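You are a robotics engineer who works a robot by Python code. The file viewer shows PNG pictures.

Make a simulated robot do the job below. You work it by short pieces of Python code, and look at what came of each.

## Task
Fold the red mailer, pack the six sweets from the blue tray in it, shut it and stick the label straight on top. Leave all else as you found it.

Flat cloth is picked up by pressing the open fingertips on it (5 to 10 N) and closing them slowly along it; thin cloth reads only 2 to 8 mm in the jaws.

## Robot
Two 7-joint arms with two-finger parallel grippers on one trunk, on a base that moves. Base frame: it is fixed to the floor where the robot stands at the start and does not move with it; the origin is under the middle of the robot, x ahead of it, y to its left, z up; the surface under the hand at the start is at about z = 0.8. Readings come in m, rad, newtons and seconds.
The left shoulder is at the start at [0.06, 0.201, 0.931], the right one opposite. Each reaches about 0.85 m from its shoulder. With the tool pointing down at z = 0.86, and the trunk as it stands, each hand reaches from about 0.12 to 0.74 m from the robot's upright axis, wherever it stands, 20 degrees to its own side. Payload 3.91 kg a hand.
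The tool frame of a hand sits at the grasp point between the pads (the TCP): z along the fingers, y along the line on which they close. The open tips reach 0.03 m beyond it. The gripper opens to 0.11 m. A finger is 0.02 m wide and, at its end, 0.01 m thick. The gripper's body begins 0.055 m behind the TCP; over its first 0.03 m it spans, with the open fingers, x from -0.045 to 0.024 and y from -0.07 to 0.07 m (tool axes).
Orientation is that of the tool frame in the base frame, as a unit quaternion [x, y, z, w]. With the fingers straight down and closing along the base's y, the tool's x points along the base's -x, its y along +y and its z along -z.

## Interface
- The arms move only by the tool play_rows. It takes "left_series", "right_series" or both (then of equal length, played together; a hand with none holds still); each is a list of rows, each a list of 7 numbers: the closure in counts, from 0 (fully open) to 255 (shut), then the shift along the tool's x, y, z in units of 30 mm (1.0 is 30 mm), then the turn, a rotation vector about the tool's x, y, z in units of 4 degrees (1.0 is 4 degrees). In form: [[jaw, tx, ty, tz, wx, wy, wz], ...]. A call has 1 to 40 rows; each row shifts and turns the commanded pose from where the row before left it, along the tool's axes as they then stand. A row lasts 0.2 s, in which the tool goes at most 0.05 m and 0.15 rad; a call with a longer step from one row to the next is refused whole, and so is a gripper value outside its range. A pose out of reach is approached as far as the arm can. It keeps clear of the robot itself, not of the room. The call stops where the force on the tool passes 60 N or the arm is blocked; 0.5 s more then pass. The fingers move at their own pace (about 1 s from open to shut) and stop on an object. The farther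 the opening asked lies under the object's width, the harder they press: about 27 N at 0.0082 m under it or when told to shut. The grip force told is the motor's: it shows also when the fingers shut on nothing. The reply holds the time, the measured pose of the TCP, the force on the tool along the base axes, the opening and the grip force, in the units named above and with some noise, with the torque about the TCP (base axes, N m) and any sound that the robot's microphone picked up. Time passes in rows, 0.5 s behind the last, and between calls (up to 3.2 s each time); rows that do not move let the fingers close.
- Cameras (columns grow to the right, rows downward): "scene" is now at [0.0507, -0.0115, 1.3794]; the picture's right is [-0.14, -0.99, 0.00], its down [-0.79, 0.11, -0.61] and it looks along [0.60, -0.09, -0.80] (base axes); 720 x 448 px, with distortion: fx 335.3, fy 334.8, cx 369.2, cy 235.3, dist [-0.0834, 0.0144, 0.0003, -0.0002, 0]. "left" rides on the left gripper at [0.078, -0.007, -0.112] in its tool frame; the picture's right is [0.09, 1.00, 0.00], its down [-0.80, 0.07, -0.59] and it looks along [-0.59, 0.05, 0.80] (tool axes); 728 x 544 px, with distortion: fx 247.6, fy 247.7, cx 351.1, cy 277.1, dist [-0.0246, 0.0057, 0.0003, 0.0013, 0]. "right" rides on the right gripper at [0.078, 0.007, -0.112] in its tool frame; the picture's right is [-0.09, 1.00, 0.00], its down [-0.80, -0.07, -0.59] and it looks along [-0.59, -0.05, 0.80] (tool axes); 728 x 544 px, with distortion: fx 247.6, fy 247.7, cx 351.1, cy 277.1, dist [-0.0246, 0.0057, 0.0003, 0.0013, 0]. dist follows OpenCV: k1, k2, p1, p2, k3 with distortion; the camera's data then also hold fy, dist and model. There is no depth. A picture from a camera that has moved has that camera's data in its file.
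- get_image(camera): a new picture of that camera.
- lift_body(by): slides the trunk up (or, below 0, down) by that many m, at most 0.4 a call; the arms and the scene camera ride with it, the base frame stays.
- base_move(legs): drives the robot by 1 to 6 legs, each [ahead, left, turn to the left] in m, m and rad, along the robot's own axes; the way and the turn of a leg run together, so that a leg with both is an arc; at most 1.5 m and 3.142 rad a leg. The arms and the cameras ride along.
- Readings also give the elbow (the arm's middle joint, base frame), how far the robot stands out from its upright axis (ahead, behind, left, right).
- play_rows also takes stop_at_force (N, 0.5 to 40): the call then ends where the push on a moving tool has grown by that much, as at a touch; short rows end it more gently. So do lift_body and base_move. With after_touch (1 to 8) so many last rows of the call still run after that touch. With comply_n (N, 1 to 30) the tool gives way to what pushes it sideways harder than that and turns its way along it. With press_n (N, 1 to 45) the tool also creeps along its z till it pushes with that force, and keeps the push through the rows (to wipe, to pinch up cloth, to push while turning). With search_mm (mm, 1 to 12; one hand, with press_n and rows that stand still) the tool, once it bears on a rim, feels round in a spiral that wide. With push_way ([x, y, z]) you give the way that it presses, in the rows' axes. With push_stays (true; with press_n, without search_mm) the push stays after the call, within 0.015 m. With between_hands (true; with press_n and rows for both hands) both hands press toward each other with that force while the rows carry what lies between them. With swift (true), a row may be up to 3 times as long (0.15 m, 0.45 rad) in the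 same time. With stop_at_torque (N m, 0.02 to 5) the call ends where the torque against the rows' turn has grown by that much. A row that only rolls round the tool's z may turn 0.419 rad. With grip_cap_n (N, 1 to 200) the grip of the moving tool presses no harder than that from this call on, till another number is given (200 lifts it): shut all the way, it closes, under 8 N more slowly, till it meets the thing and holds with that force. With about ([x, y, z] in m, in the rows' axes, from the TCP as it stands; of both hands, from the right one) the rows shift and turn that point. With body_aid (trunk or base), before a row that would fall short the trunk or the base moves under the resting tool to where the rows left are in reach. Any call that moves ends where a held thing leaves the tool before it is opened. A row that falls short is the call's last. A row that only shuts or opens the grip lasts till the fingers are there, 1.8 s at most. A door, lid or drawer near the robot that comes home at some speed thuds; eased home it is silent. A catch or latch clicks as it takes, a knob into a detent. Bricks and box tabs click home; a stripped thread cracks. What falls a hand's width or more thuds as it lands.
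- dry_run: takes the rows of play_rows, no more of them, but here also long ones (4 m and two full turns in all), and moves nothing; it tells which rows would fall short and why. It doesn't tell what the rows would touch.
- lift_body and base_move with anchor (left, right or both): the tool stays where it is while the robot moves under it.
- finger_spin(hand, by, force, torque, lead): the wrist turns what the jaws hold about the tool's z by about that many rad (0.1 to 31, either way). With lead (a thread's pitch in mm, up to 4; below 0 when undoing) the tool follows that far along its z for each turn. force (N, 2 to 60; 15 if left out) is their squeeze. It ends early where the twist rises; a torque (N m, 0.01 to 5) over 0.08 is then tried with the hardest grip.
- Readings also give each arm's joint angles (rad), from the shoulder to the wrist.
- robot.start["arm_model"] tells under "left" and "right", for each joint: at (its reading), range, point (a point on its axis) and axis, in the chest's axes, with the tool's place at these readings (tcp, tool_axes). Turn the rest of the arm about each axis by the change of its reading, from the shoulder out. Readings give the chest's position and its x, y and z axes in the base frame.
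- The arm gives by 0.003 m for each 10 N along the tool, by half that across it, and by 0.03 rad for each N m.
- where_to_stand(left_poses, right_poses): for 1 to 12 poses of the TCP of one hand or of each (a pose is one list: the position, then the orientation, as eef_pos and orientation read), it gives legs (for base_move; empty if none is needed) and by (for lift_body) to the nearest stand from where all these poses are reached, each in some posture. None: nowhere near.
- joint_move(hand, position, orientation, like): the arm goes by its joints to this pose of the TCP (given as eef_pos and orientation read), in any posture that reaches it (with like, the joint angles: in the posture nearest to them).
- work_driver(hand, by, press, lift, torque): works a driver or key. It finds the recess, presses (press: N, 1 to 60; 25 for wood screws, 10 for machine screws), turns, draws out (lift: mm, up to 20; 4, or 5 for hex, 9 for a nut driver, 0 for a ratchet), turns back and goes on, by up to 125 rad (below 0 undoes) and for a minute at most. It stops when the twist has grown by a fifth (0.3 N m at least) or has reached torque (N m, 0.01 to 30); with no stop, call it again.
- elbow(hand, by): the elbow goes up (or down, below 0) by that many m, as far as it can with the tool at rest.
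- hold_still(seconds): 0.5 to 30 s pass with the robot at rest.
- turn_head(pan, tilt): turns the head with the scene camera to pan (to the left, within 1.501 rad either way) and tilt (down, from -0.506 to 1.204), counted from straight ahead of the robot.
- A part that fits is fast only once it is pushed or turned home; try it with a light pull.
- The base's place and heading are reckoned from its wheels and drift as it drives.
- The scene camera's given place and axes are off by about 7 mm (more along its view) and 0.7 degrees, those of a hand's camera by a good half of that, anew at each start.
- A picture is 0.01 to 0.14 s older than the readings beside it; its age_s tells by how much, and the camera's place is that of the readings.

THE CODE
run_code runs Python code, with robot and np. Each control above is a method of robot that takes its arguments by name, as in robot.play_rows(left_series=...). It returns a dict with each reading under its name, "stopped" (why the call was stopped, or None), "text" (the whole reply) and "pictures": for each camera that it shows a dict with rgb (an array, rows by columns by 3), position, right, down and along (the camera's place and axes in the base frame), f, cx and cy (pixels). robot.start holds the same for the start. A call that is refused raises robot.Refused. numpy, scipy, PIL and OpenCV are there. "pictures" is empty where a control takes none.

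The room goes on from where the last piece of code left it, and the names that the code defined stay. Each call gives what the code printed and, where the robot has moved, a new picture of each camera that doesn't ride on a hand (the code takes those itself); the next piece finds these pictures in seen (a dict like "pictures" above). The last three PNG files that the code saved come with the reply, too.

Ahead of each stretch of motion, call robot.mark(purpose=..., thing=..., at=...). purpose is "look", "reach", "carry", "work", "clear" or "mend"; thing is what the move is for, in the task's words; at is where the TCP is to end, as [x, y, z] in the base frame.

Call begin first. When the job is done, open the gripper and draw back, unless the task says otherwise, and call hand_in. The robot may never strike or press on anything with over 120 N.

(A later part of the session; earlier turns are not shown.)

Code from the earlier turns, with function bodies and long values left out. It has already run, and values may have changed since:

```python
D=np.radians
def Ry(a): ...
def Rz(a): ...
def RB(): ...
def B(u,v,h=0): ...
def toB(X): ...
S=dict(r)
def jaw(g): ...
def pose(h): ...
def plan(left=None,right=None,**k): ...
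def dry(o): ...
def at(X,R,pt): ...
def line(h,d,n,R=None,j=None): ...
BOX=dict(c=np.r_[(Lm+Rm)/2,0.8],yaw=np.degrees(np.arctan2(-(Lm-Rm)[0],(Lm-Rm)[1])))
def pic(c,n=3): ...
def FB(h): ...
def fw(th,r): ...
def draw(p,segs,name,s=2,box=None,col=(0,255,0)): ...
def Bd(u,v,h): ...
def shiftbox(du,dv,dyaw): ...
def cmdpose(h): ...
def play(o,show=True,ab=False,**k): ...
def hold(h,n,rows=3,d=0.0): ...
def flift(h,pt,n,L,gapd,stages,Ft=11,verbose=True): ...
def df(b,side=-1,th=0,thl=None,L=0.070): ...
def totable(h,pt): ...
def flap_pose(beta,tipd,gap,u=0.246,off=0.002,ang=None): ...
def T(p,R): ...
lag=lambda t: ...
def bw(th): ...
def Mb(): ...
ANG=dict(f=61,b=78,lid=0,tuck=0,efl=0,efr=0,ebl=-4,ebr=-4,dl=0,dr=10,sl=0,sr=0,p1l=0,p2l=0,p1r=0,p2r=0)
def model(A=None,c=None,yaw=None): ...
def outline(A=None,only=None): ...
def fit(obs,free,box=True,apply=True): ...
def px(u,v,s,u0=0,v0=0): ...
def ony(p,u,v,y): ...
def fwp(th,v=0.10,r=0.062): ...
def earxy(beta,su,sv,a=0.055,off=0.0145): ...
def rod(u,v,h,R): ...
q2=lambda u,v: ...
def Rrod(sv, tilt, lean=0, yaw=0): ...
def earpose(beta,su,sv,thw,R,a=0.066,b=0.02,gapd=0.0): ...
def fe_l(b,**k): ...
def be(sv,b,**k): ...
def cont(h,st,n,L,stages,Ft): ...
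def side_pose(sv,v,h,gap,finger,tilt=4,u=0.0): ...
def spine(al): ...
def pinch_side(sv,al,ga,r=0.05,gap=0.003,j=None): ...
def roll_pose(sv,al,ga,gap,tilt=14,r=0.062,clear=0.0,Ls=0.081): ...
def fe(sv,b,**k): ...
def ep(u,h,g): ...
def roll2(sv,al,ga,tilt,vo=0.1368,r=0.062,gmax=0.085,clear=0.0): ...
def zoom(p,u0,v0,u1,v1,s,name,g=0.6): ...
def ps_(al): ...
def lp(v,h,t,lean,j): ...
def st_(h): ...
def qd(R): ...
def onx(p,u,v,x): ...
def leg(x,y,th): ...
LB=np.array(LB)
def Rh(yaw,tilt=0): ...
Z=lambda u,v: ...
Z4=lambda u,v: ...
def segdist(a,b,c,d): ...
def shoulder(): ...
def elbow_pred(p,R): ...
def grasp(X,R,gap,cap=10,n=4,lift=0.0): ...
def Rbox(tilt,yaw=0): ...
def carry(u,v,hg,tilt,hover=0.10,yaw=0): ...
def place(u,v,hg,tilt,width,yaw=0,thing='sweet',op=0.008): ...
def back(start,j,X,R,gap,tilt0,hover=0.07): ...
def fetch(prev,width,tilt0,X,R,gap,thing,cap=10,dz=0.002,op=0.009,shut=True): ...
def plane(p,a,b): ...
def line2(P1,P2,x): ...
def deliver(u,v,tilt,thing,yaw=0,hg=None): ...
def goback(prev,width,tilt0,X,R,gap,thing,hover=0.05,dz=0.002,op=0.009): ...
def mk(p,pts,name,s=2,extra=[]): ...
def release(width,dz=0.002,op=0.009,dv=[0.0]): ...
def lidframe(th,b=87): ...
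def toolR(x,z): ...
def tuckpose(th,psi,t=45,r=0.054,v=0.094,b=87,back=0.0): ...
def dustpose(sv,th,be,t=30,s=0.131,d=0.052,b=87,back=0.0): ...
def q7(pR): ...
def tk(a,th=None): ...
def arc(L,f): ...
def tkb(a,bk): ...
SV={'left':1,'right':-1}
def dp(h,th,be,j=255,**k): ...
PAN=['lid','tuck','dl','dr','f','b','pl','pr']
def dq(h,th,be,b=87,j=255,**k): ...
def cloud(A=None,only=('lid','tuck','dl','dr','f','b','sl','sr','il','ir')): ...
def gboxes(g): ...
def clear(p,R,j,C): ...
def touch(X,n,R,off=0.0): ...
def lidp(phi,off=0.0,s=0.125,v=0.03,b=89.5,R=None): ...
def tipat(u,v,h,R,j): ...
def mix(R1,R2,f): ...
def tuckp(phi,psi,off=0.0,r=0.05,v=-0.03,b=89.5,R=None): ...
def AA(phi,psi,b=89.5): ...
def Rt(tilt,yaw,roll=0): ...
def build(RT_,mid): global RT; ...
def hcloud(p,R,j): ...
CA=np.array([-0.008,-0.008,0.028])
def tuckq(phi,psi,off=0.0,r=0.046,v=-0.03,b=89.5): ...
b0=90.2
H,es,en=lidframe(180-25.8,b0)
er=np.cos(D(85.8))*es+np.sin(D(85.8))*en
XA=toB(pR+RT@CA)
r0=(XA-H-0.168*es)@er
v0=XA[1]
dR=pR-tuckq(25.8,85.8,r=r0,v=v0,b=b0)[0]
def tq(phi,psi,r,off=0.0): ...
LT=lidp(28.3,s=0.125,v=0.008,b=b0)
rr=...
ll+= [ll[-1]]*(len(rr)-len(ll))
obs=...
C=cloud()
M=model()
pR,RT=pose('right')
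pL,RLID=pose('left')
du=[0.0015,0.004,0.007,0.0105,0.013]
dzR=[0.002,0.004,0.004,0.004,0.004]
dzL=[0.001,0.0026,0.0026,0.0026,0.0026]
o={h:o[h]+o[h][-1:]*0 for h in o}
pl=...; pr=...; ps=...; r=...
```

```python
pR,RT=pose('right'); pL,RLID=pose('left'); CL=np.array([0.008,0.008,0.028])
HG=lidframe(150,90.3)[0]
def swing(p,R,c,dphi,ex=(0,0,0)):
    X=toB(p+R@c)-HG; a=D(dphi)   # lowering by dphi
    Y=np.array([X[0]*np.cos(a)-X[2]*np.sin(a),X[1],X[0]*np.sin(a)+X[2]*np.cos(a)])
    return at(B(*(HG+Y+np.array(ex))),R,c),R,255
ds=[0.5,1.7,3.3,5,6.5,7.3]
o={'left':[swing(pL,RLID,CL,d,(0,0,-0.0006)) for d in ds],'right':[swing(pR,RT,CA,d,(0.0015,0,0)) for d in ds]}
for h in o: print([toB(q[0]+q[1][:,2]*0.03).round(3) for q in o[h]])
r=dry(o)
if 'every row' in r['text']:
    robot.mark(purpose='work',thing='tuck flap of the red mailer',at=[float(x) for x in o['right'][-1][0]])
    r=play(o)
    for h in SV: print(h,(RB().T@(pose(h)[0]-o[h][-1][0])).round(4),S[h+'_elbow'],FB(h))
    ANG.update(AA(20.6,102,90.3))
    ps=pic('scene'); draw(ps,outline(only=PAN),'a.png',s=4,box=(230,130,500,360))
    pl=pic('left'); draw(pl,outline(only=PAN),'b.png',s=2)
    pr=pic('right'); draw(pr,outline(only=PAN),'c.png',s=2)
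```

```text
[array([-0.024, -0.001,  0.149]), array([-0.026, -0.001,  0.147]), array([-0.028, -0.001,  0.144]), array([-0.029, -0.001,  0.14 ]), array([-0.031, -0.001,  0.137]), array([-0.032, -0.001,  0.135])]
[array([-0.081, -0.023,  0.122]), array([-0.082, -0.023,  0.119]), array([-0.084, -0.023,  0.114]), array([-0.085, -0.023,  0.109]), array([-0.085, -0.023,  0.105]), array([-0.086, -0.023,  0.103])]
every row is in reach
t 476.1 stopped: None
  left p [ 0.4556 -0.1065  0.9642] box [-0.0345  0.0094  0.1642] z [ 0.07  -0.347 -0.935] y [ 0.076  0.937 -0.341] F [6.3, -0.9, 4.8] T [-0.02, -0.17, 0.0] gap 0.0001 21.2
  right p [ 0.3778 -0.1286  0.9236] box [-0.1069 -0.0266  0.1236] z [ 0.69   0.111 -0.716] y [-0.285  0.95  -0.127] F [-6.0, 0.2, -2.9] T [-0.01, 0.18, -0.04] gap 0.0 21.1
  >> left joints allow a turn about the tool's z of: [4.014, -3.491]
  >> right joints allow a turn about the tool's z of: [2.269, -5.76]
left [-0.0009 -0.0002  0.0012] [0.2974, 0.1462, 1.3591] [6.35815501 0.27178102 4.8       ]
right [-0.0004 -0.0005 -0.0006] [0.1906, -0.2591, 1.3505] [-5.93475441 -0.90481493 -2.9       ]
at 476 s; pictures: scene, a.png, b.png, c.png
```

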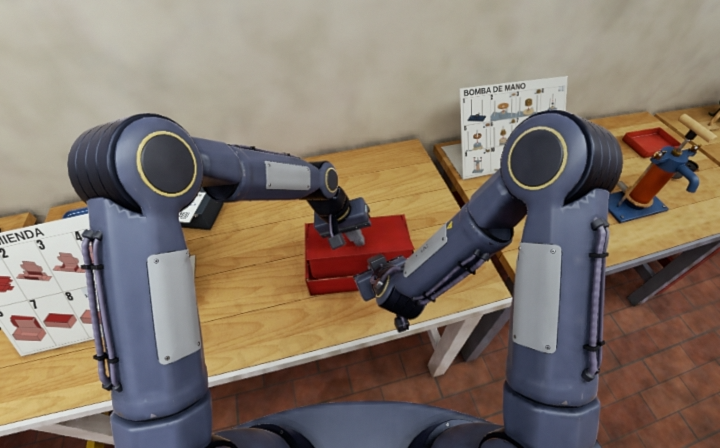

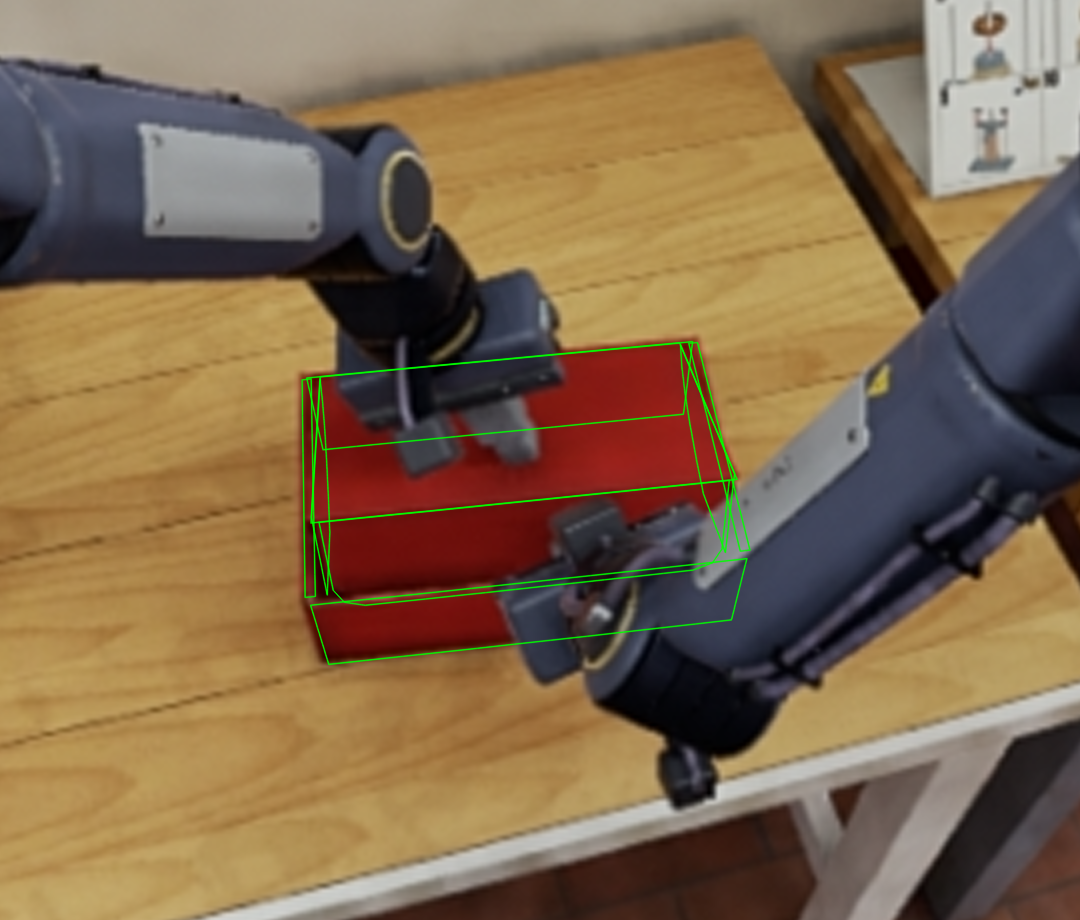

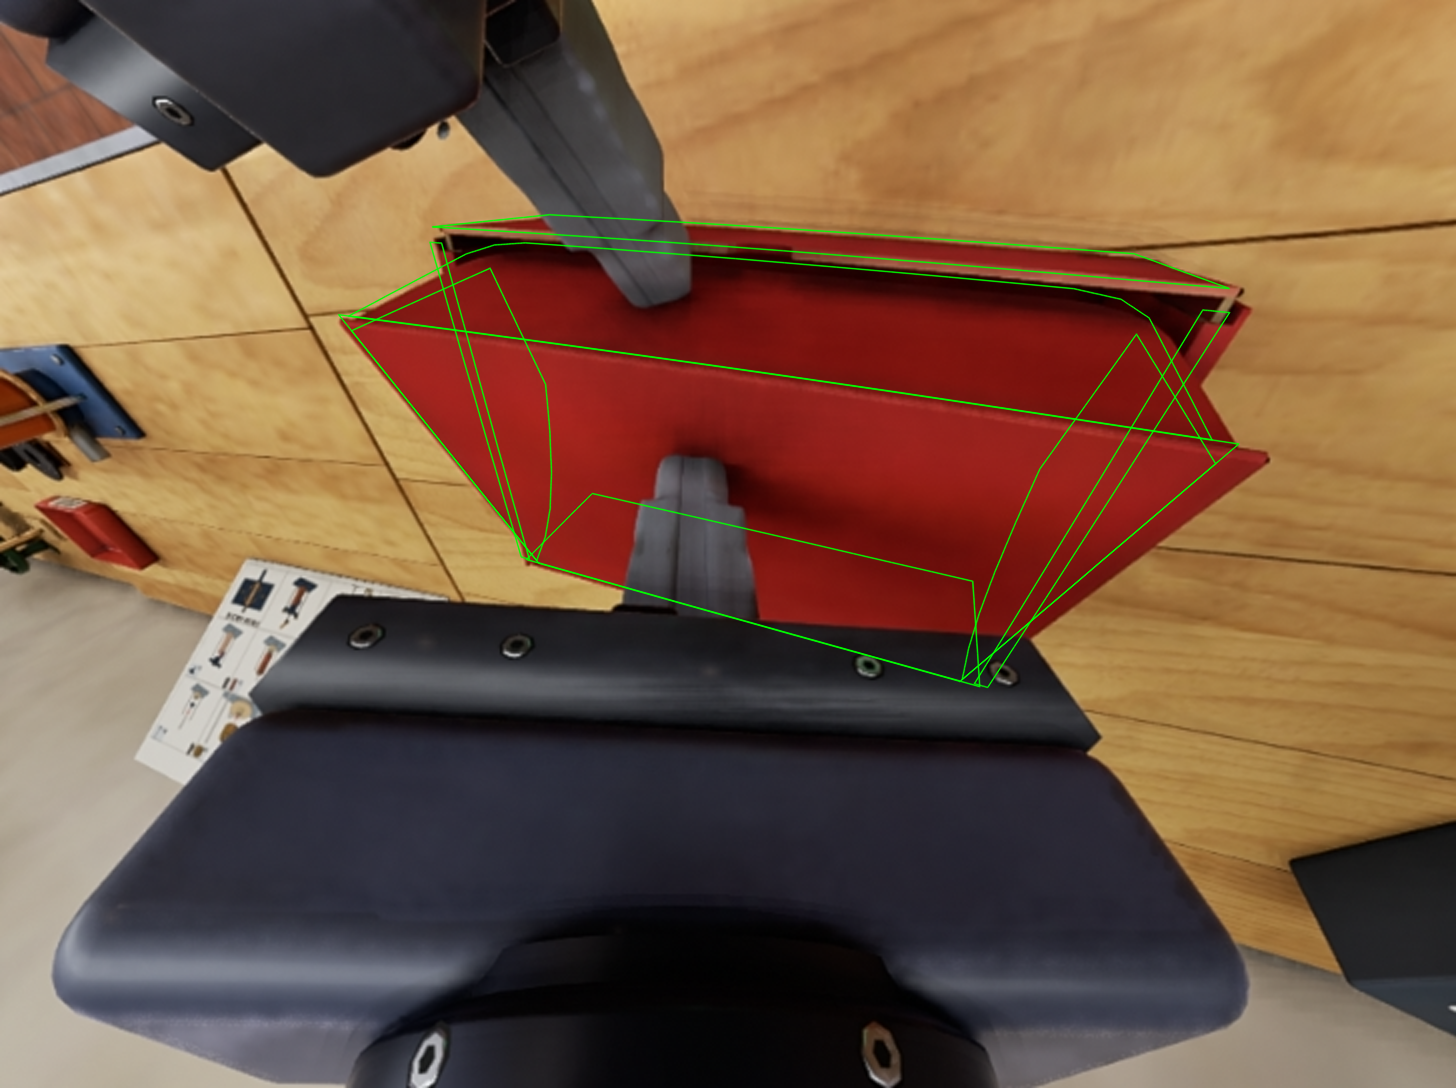

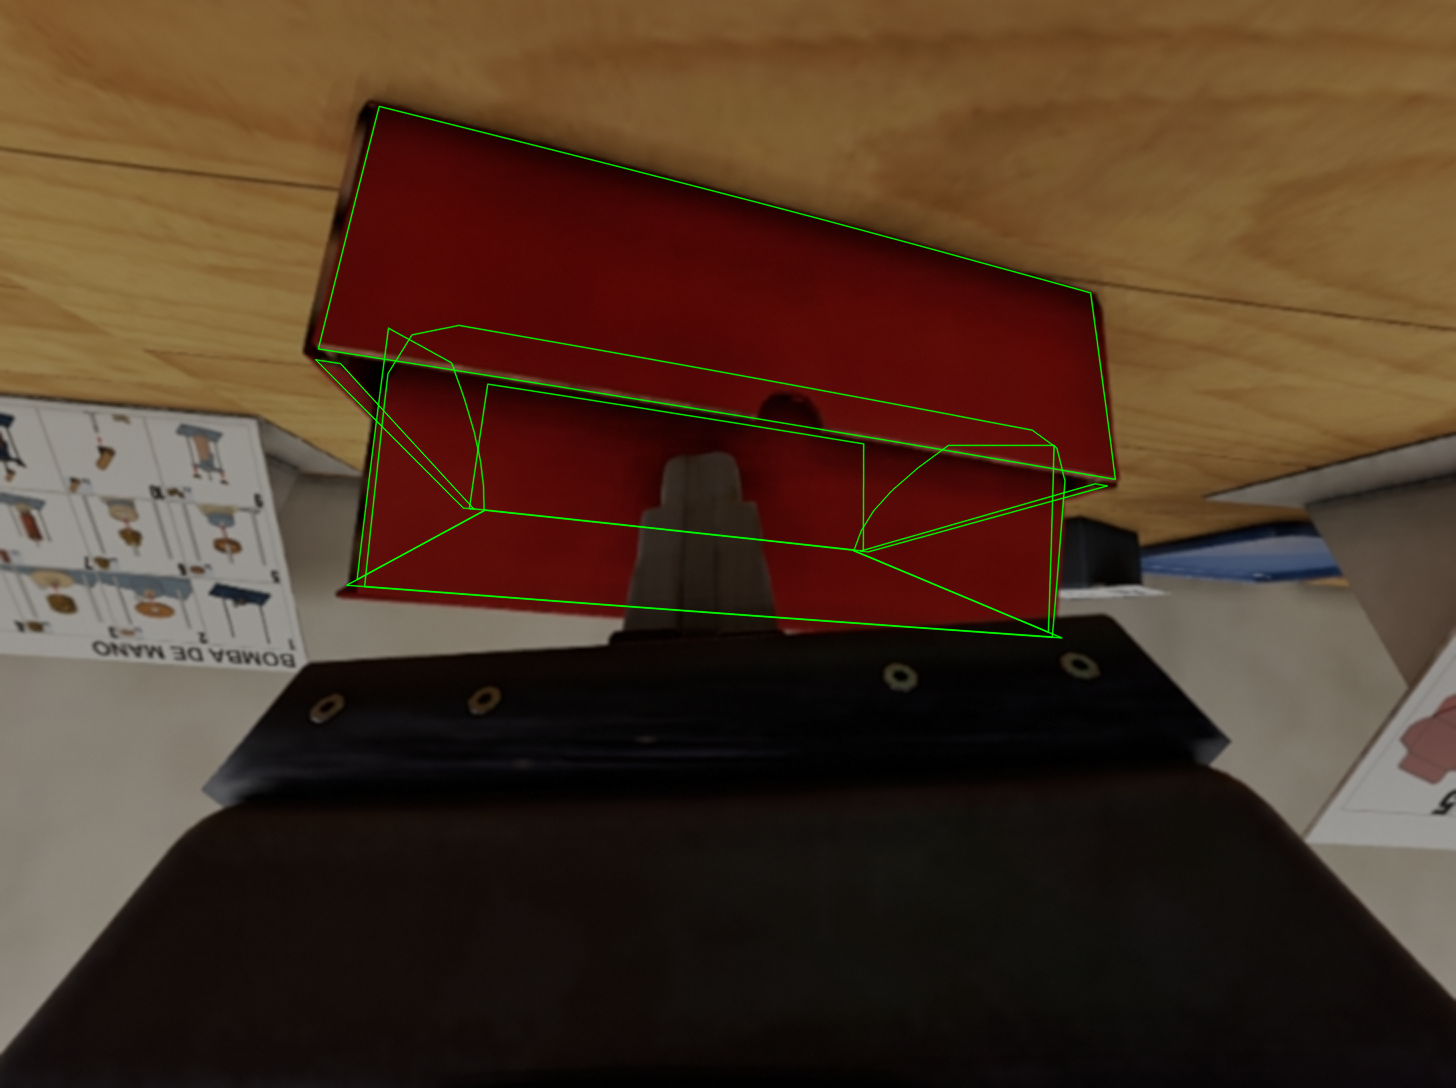

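```python
pR,RT=pose('right'); pL,RLID=pose('left')
X=toB(pL+RLID@CL)-HG; print(np.degrees(np.arctan2(X[2]-0.0033,-X[0])),np.hypot(X[0],X[2]))
ds=[0.2,0.8,2.2,4.8,8,11.2,14.2,16.5,17.7]
ll=[swing(pL,RLID,CL,d) for d in ds]
bk=[0.004,0.012,0.026,0.042,0.056,0.066,0.072,0.075,0.076]
dirR=RB()@np.array([-0.72,-0.45,0.53])
rr=[(pR+dirR*b,RT,255) for b in bk]
o={'left':ll,'right':rr}
print([toB(q[0]+q[1][:,2]*0.03).round(3) for q in ll]); print([float(clear(*q,hcloud(*l))[0][0]) for q,l in zip(rr,ll)])
r=dry(o)
if 'every row' in r['text']:
    robot.mark(purpose='work',thing='lid of the red mailer',at=[float(x) for x in ll[-1][0]])
    r=play(o)
    for h in SV: print(h,(RB().T@(pose(h)[0]-o[h][-1][0])).round(4),S[h+'_elbow'],FB(h))
    ANG.update(AA(3.5,90,90))
    ps=pic('scene'); draw(ps,outline(only=PAN),'a.png',s=4,box=(230,130,500,360))
    pl=pic('left'); draw(pl,[],'b.png',s=2)
    pr=pic('right'); draw(pr,outline(only=['lid','f','pl','pr']),'c.png',s=2)
```

```text
21.436445808250248 0.1359753656636007
[array([-0.033, -0.001,  0.136]), array([-0.033, -0.001,  0.134]), array([-0.034, -0.001,  0.131]), array([-0.036, -0.001,  0.125]), array([-0.038, -0.001,  0.118]), array([-0.04 , -0.001,  0.111]), array([-0.041, -0.001,  0.104]), array([-0.042, -0.001,  0.098]), array([-0.042, -0.001,  0.096])]
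[0.0298, 0.0305, 0.031, 0.0296, 0.0272, 0.0295, 0.0333, 0.0354, 0.036]
every row is in reach
t 478.4 stopped: None
  left p [ 0.4423 -0.1049  0.9209] box [-0.0478  0.0085  0.1209] z [ 0.062 -0.349 -0.935] y [ 0.075  0.936 -0.344] F [1.7, -0.6, 2.4] T [-0.01, -0.05, 0.0] gap 0.0001 21.1
  right p [ 0.3209 -0.152   0.9657] box [-0.1585 -0.0601  0.1657] z [ 0.693  0.116 -0.711] y [-0.289  0.949 -0.127] F [-1.5, -0.2, 0.9] T [-0.01, 0.06, 0.01] gap 0.0 21.2
  >> left joints allow a turn about the tool's z of: [4.014, -3.491]
  >> right joints allow a turn about the tool's z of: [2.269, -5.76]
left [-0.0033 -0.0009 -0.0027] [0.3124, 0.1358, 1.3409] [ 1.78125311 -0.27773611  2.4       ]
right [0.0031 0.0008 0.0018] [0.1389, -0.2782, 1.3922] [-1.43779626 -0.47195542  0.9       ]
at 478 s; pictures: scene, a.png, b.png, c.png
```

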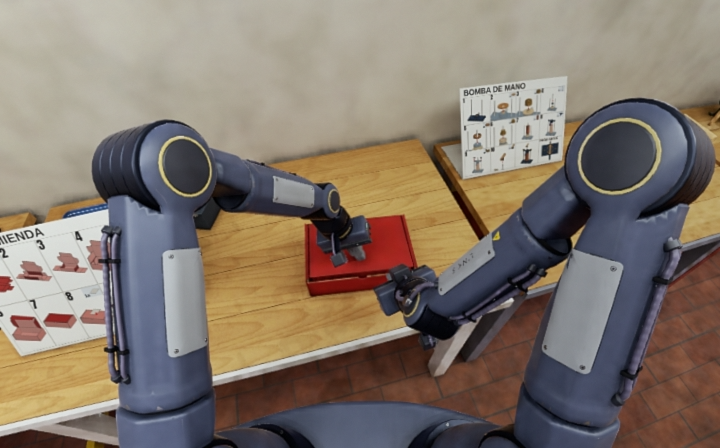

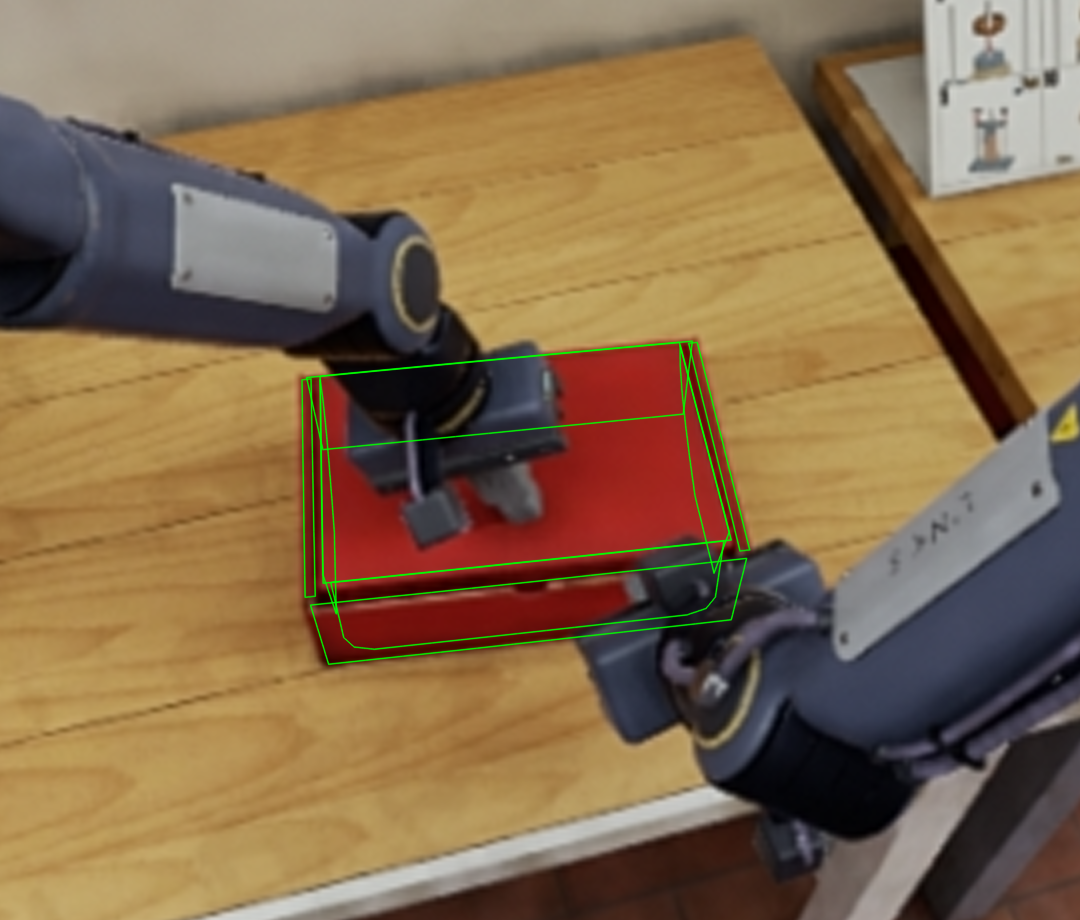

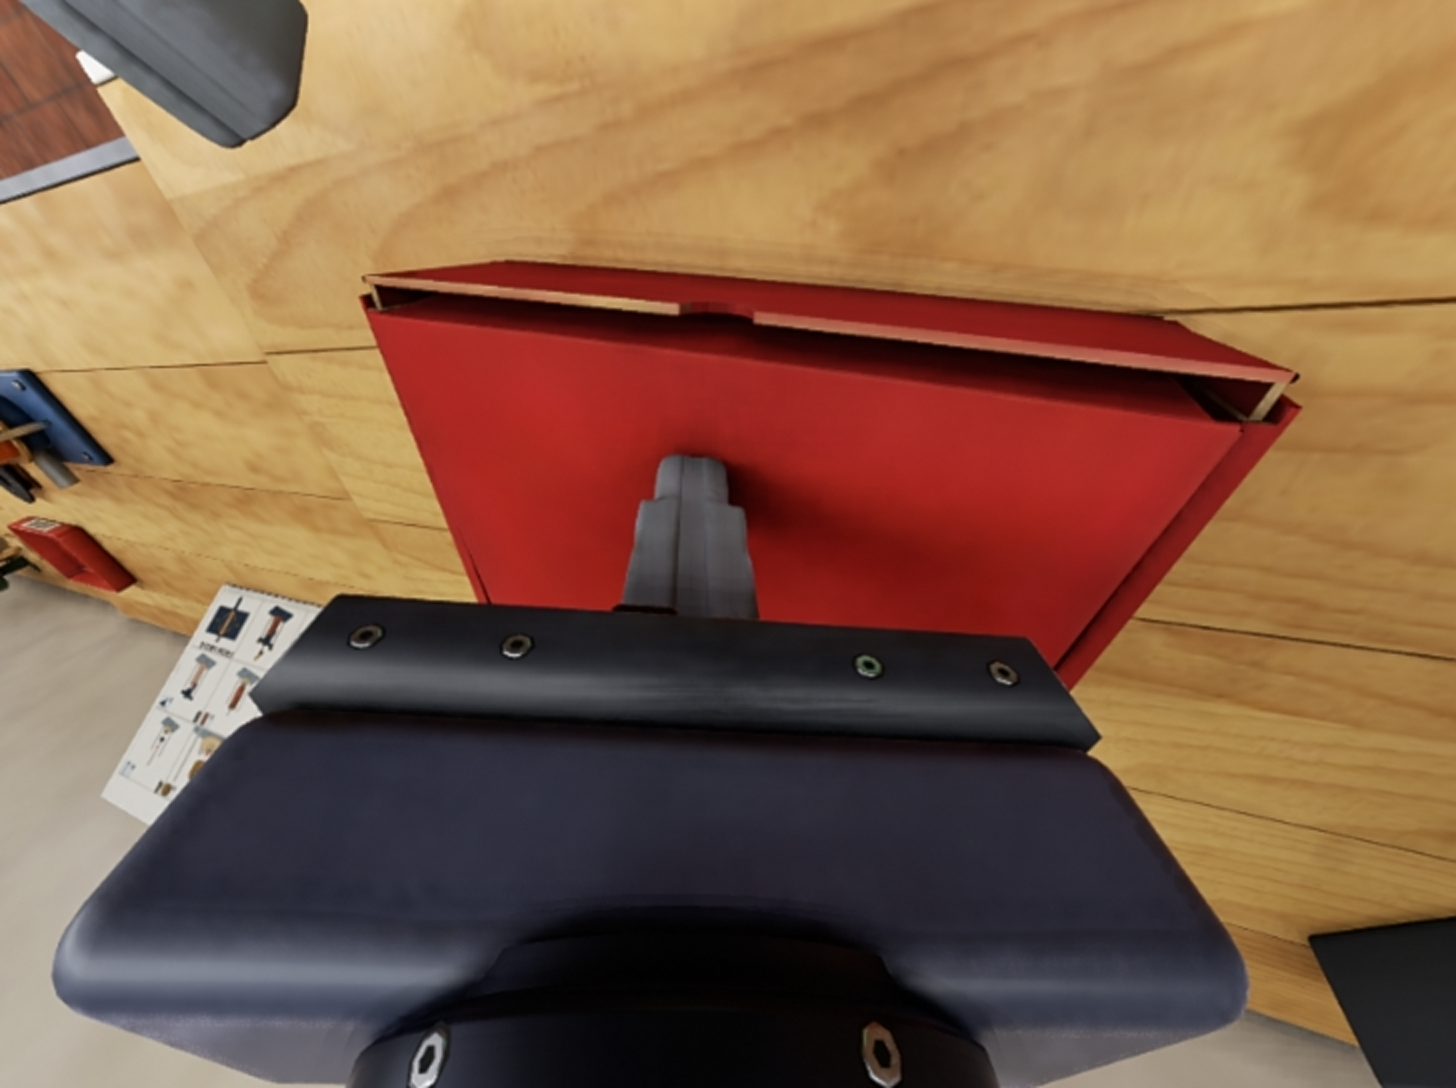

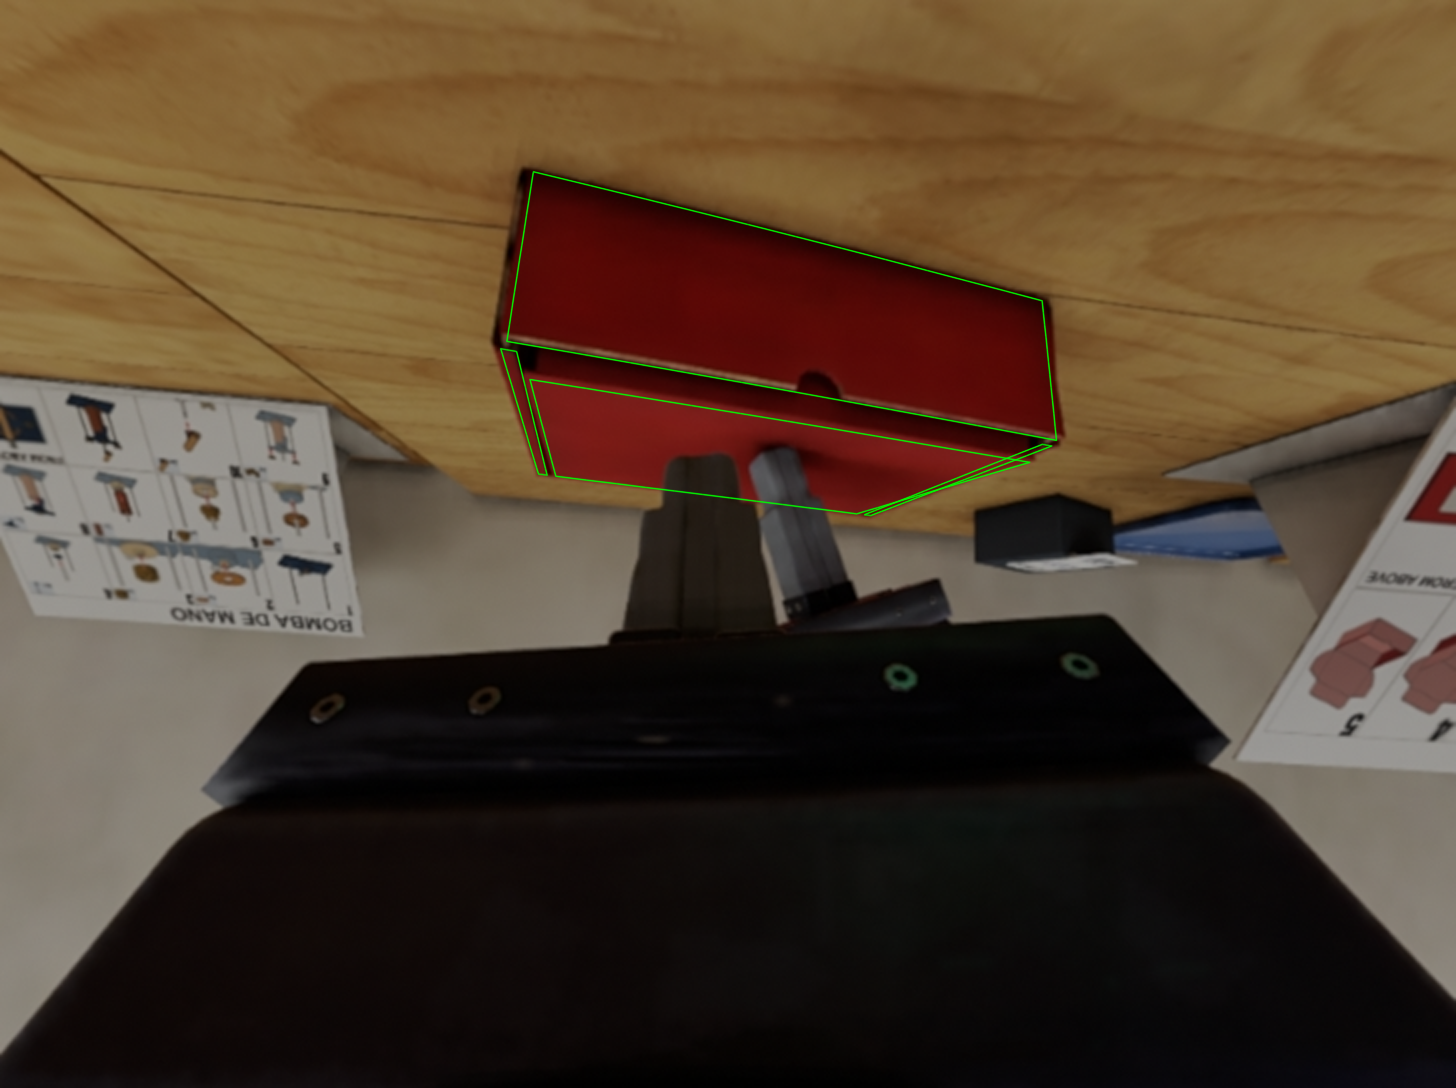

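```python
o={'left':line('left',(0,0,-0.014),7)}
robot.mark(purpose='work',thing='lid of the red mailer',at=[float(x) for x in o['left'][-1][0]])
r=play(o,stop_at_force=8)
p,R=pose('left'); print(toB(p+R@CL),FB('left'))
pl=pic('left'); draw(pl,[],'b.png',s=2)
pr=pic('right'); zoom(pr,230,70,560,290,4,'c.png',0.7)
```

```text
t 480.6 stopped: stopped in row 7 (left hand): the force on the tool changed by as much as was asked; the commanded pose now lies on the row's line, as far along as the tool got
  left p [ 0.4424 -0.1056  0.9116] box [-0.0476  0.0079  0.1116] z [ 0.06  -0.349 -0.935] y [ 0.077  0.936 -0.344] F [1.2, 0.2, 3.7] T [0.02, 0.0, 0.0] gap 0.0001 21.5
  right p [ 0.3208 -0.152   0.9658] box [-0.1586 -0.0601  0.1658] z [ 0.693  0.116 -0.711] y [-0.289  0.949 -0.127] F [-0.4, 0.1, -0.1] T [-0.01, 0.01, 0.03] gap 0.0 20.9
  >> left joints allow a turn about the tool's z of: [4.014, -3.491]
  >> stopped in row 7 (left hand): the force on the tool changed by as much as was asked; the commanded pose now lies on the row's line, as far along as the tool got
[-0.05326091  0.00597644  0.08199643] [1.14289423 0.41688461 3.7       ]
at 481 s; pictures: scene, b.png, c.png
```

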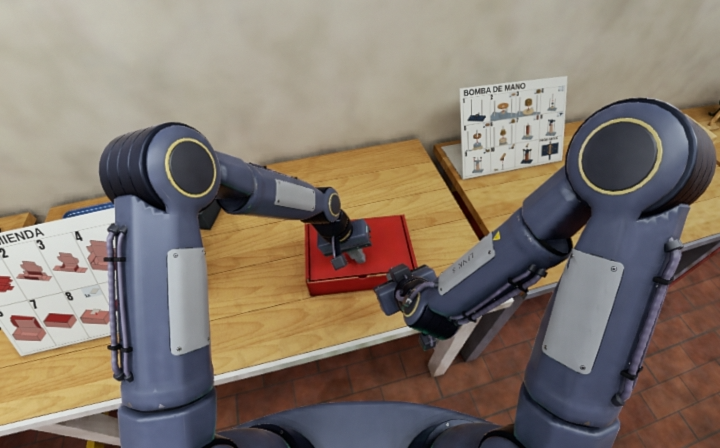

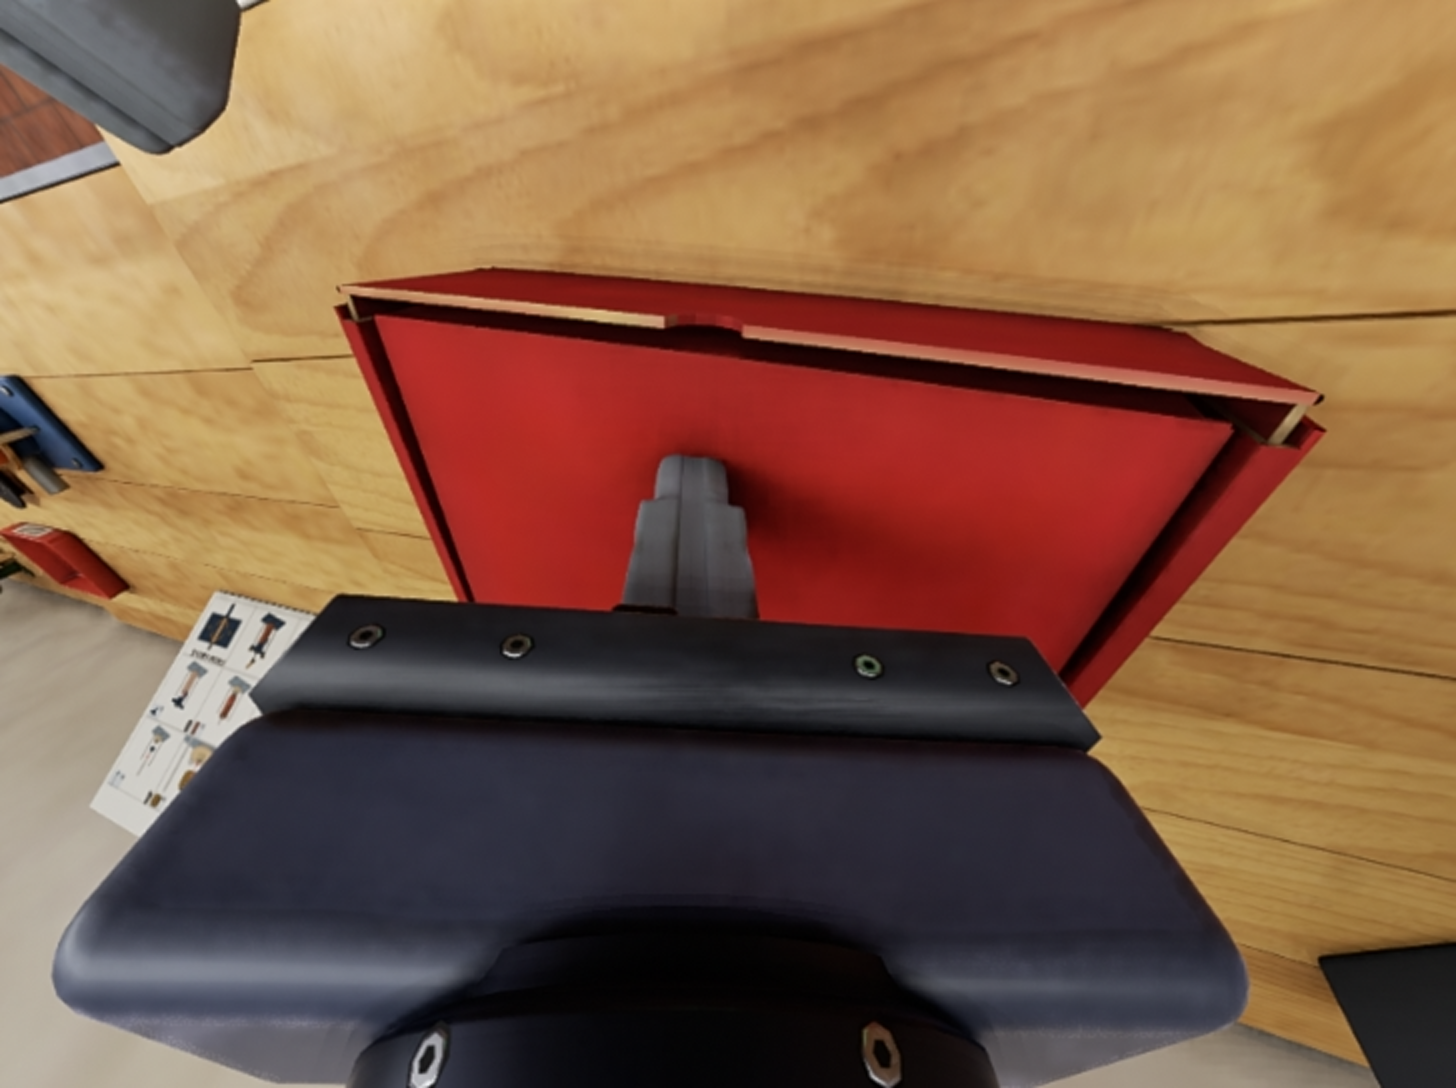

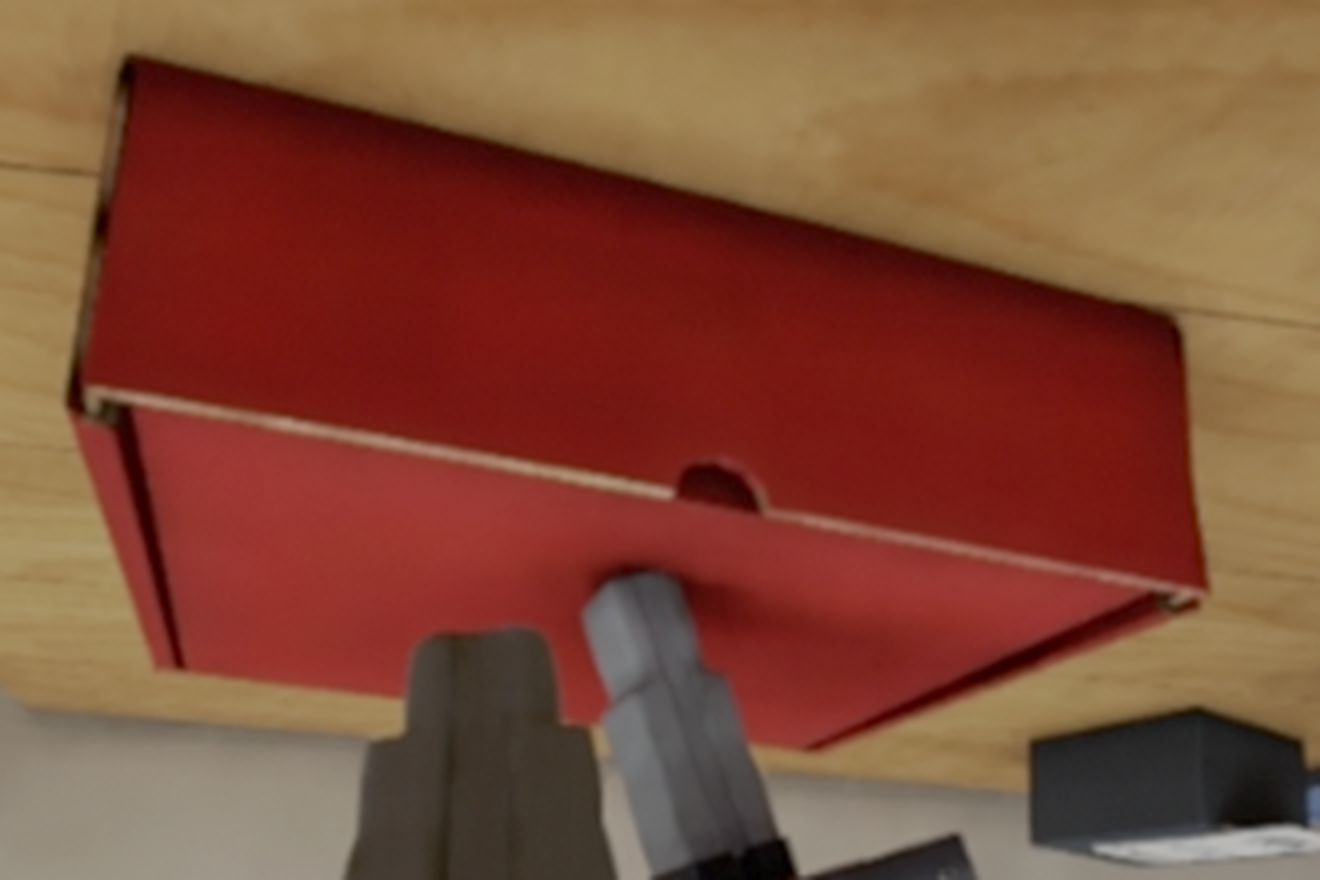

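```python
ANG.update(AA(-1,88,90))
print(np.array(LB).round(4))
def Rg(yaw,pitch,roll=0):
    z=np.array([np.cos(D(pitch))*np.cos(D(yaw)),np.cos(D(pitch))*np.sin(D(yaw)),-np.sin(D(pitch))]); x=np.array([np.sin(D(yaw)),-np.cos(D(yaw)),0])
    return np.stack([x,np.cross(z,x),z],1)@Rz(roll)
def tipw(X,R,j=255): return at(X,R,[0,0,0.03]),R,j
LB=np.array(LB); la=(LB[2]+LB[3]-LB[0]-LB[1]); la[2:]=0; la/=np.linalg.norm(la); lb=np.array([-la[1],la[0],0]); E0=(LB[0]+LB[1])/2
lyaw=np.degrees(np.arctan2(la[1],la[0])); print(lyaw,E0)
for off,pit in ((45,12),(45,25)):
    G=E0+0.018*la-0.02*lb; R1=Rg(lyaw+off,pit); R2=Rg(BOX['yaw']+off,pit)
    P=B(0.002-0.059+0.018,-0.02,0.095)
    pL,RL=pose('left'); pR,RR=pose('right')
    L=[(pL+[0,0.01,0.04],RL,255),tipw((0.55,0.12,0.97),mix(RL,R1,0.5)),tipw(G-0.07*R1[:,2]+[0,0,0.01],R1),tipw(G,R1),tipw(G+[-0.02,0,0.06],R1),tipw((0.6,0.12,0.96),mix(R1,R2,0.5)),tipw(P+[0,0,0.04],R2),tipw(P,R2),tipw(P-0.05*R2[:,2],R2)]
    RP=Rbox(10,0)
    Rr=[(pR,RR,255),tipw(B(-0.05,-0.10,0.22),mix(RR,RP,0.5))]+[tipw(B(0.05,-0.03,0.2),RP)]*6+[tipw(B(0.04,0,0.085),RP)]
    print(off,pit); dry({'left':L,'right':Rr})
    print(elbow_pred(*L[3][:2]),elbow_pred(*L[7][:2]))
```

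```text
[[0.7139 0.3021 0.8693]
 [0.7463 0.3728 0.8686]
 [0.8557 0.3286 0.8677]
 [0.8221 0.2553 0.8679]]
-22.67444236823796 [0.73005492 0.33742028 0.86895968]
45 12
every row is in reach
(np.float64(0.5114037689931757), array([0.39198341, 0.21952604, 1.19936982]), np.float64(0.16188650134943908)) (np.float64(0.5428659045608033), array([ 0.18773583, -0.09898876,  1.19934326]), np.float64(0.6004464117388251))
45 25
every row is in reach
(np.float64(0.5076354536781564), array([0.38196721, 0.22301586, 1.23602131]), np.float64(0.13320242695931567)) (np.float64(0.5245647974150274), array([ 0.19256525, -0.08348969,  1.24318908]), np.float64(0.5974126188738562))
at 481 s; pictures: scene
```

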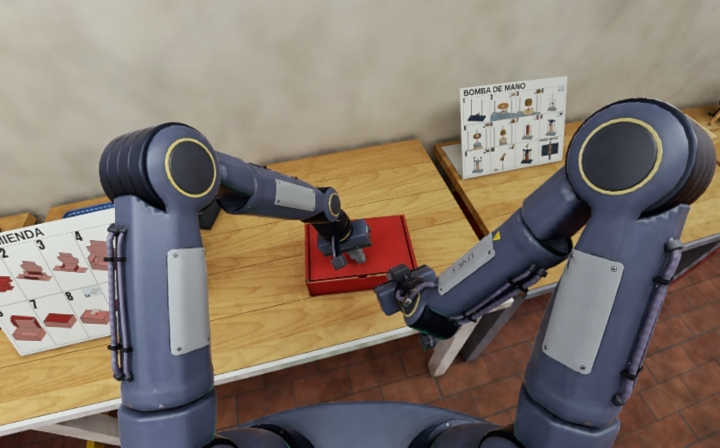

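```python
OFF,PIT=45,12
G=E0+0.018*la-0.02*lb; R1=Rg(lyaw+OFF,PIT); pL,RL=pose('left'); jo=jaw(0.03)
T0=pL+0.03*RL[:,2]
o=plan(left=[tipw(T0+[0.001,0.004,0.03],RL),tipw((0.49,-0.03,0.965),mix(RL,R1,0.2),jaw(0.01)),tipw((0.60,0.17,0.97),mix(RL,R1,0.62),jo)])
r=dry(o)
robot.mark(purpose='reach',thing='label',at=[float(x) for x in o['left'][-1][0]])
r=play(o); print(S['left_elbow'])
LBO=[list(np.r_[LB,LB[:1]])]
ps=pic('scene'); draw(ps,outline(only=['lid','f','pl','pr'])+LBO,'a.png',s=3,box=(100,100,500,360))
pl=pic('left'); draw(pl,LBO,'b.png',s=2)
pr=pic('right'); zoom(pr,230,70,600,310,4,'c.png',0.7)
```

```text
every row is in reach
t 484.4 stopped: None
  left p [0.5735 0.1779 0.984 ] box [0.0292 0.3106 0.184 ] z [ 0.874 -0.04  -0.484] y [-0.436  0.374 -0.819] F [0.1, 0.6, 0.1] T [0.0, 0.0, 0.01] gap 0.0329 0.0
  right p [ 0.321  -0.1522  0.9653] box [-0.1584 -0.0602  0.1653] z [ 0.693  0.117 -0.711] y [-0.29   0.948 -0.128] F [0.0, -0.5, -0.9] T [-0.03, 0.03, 0.0] gap 0.0 21.4
  >> left joints allow a turn about the tool's z of: [5.76, -4.538]
[0.2805, 0.3505, 1.3413]
at 484 s; pictures: scene, a.png, b.png, c.png
```

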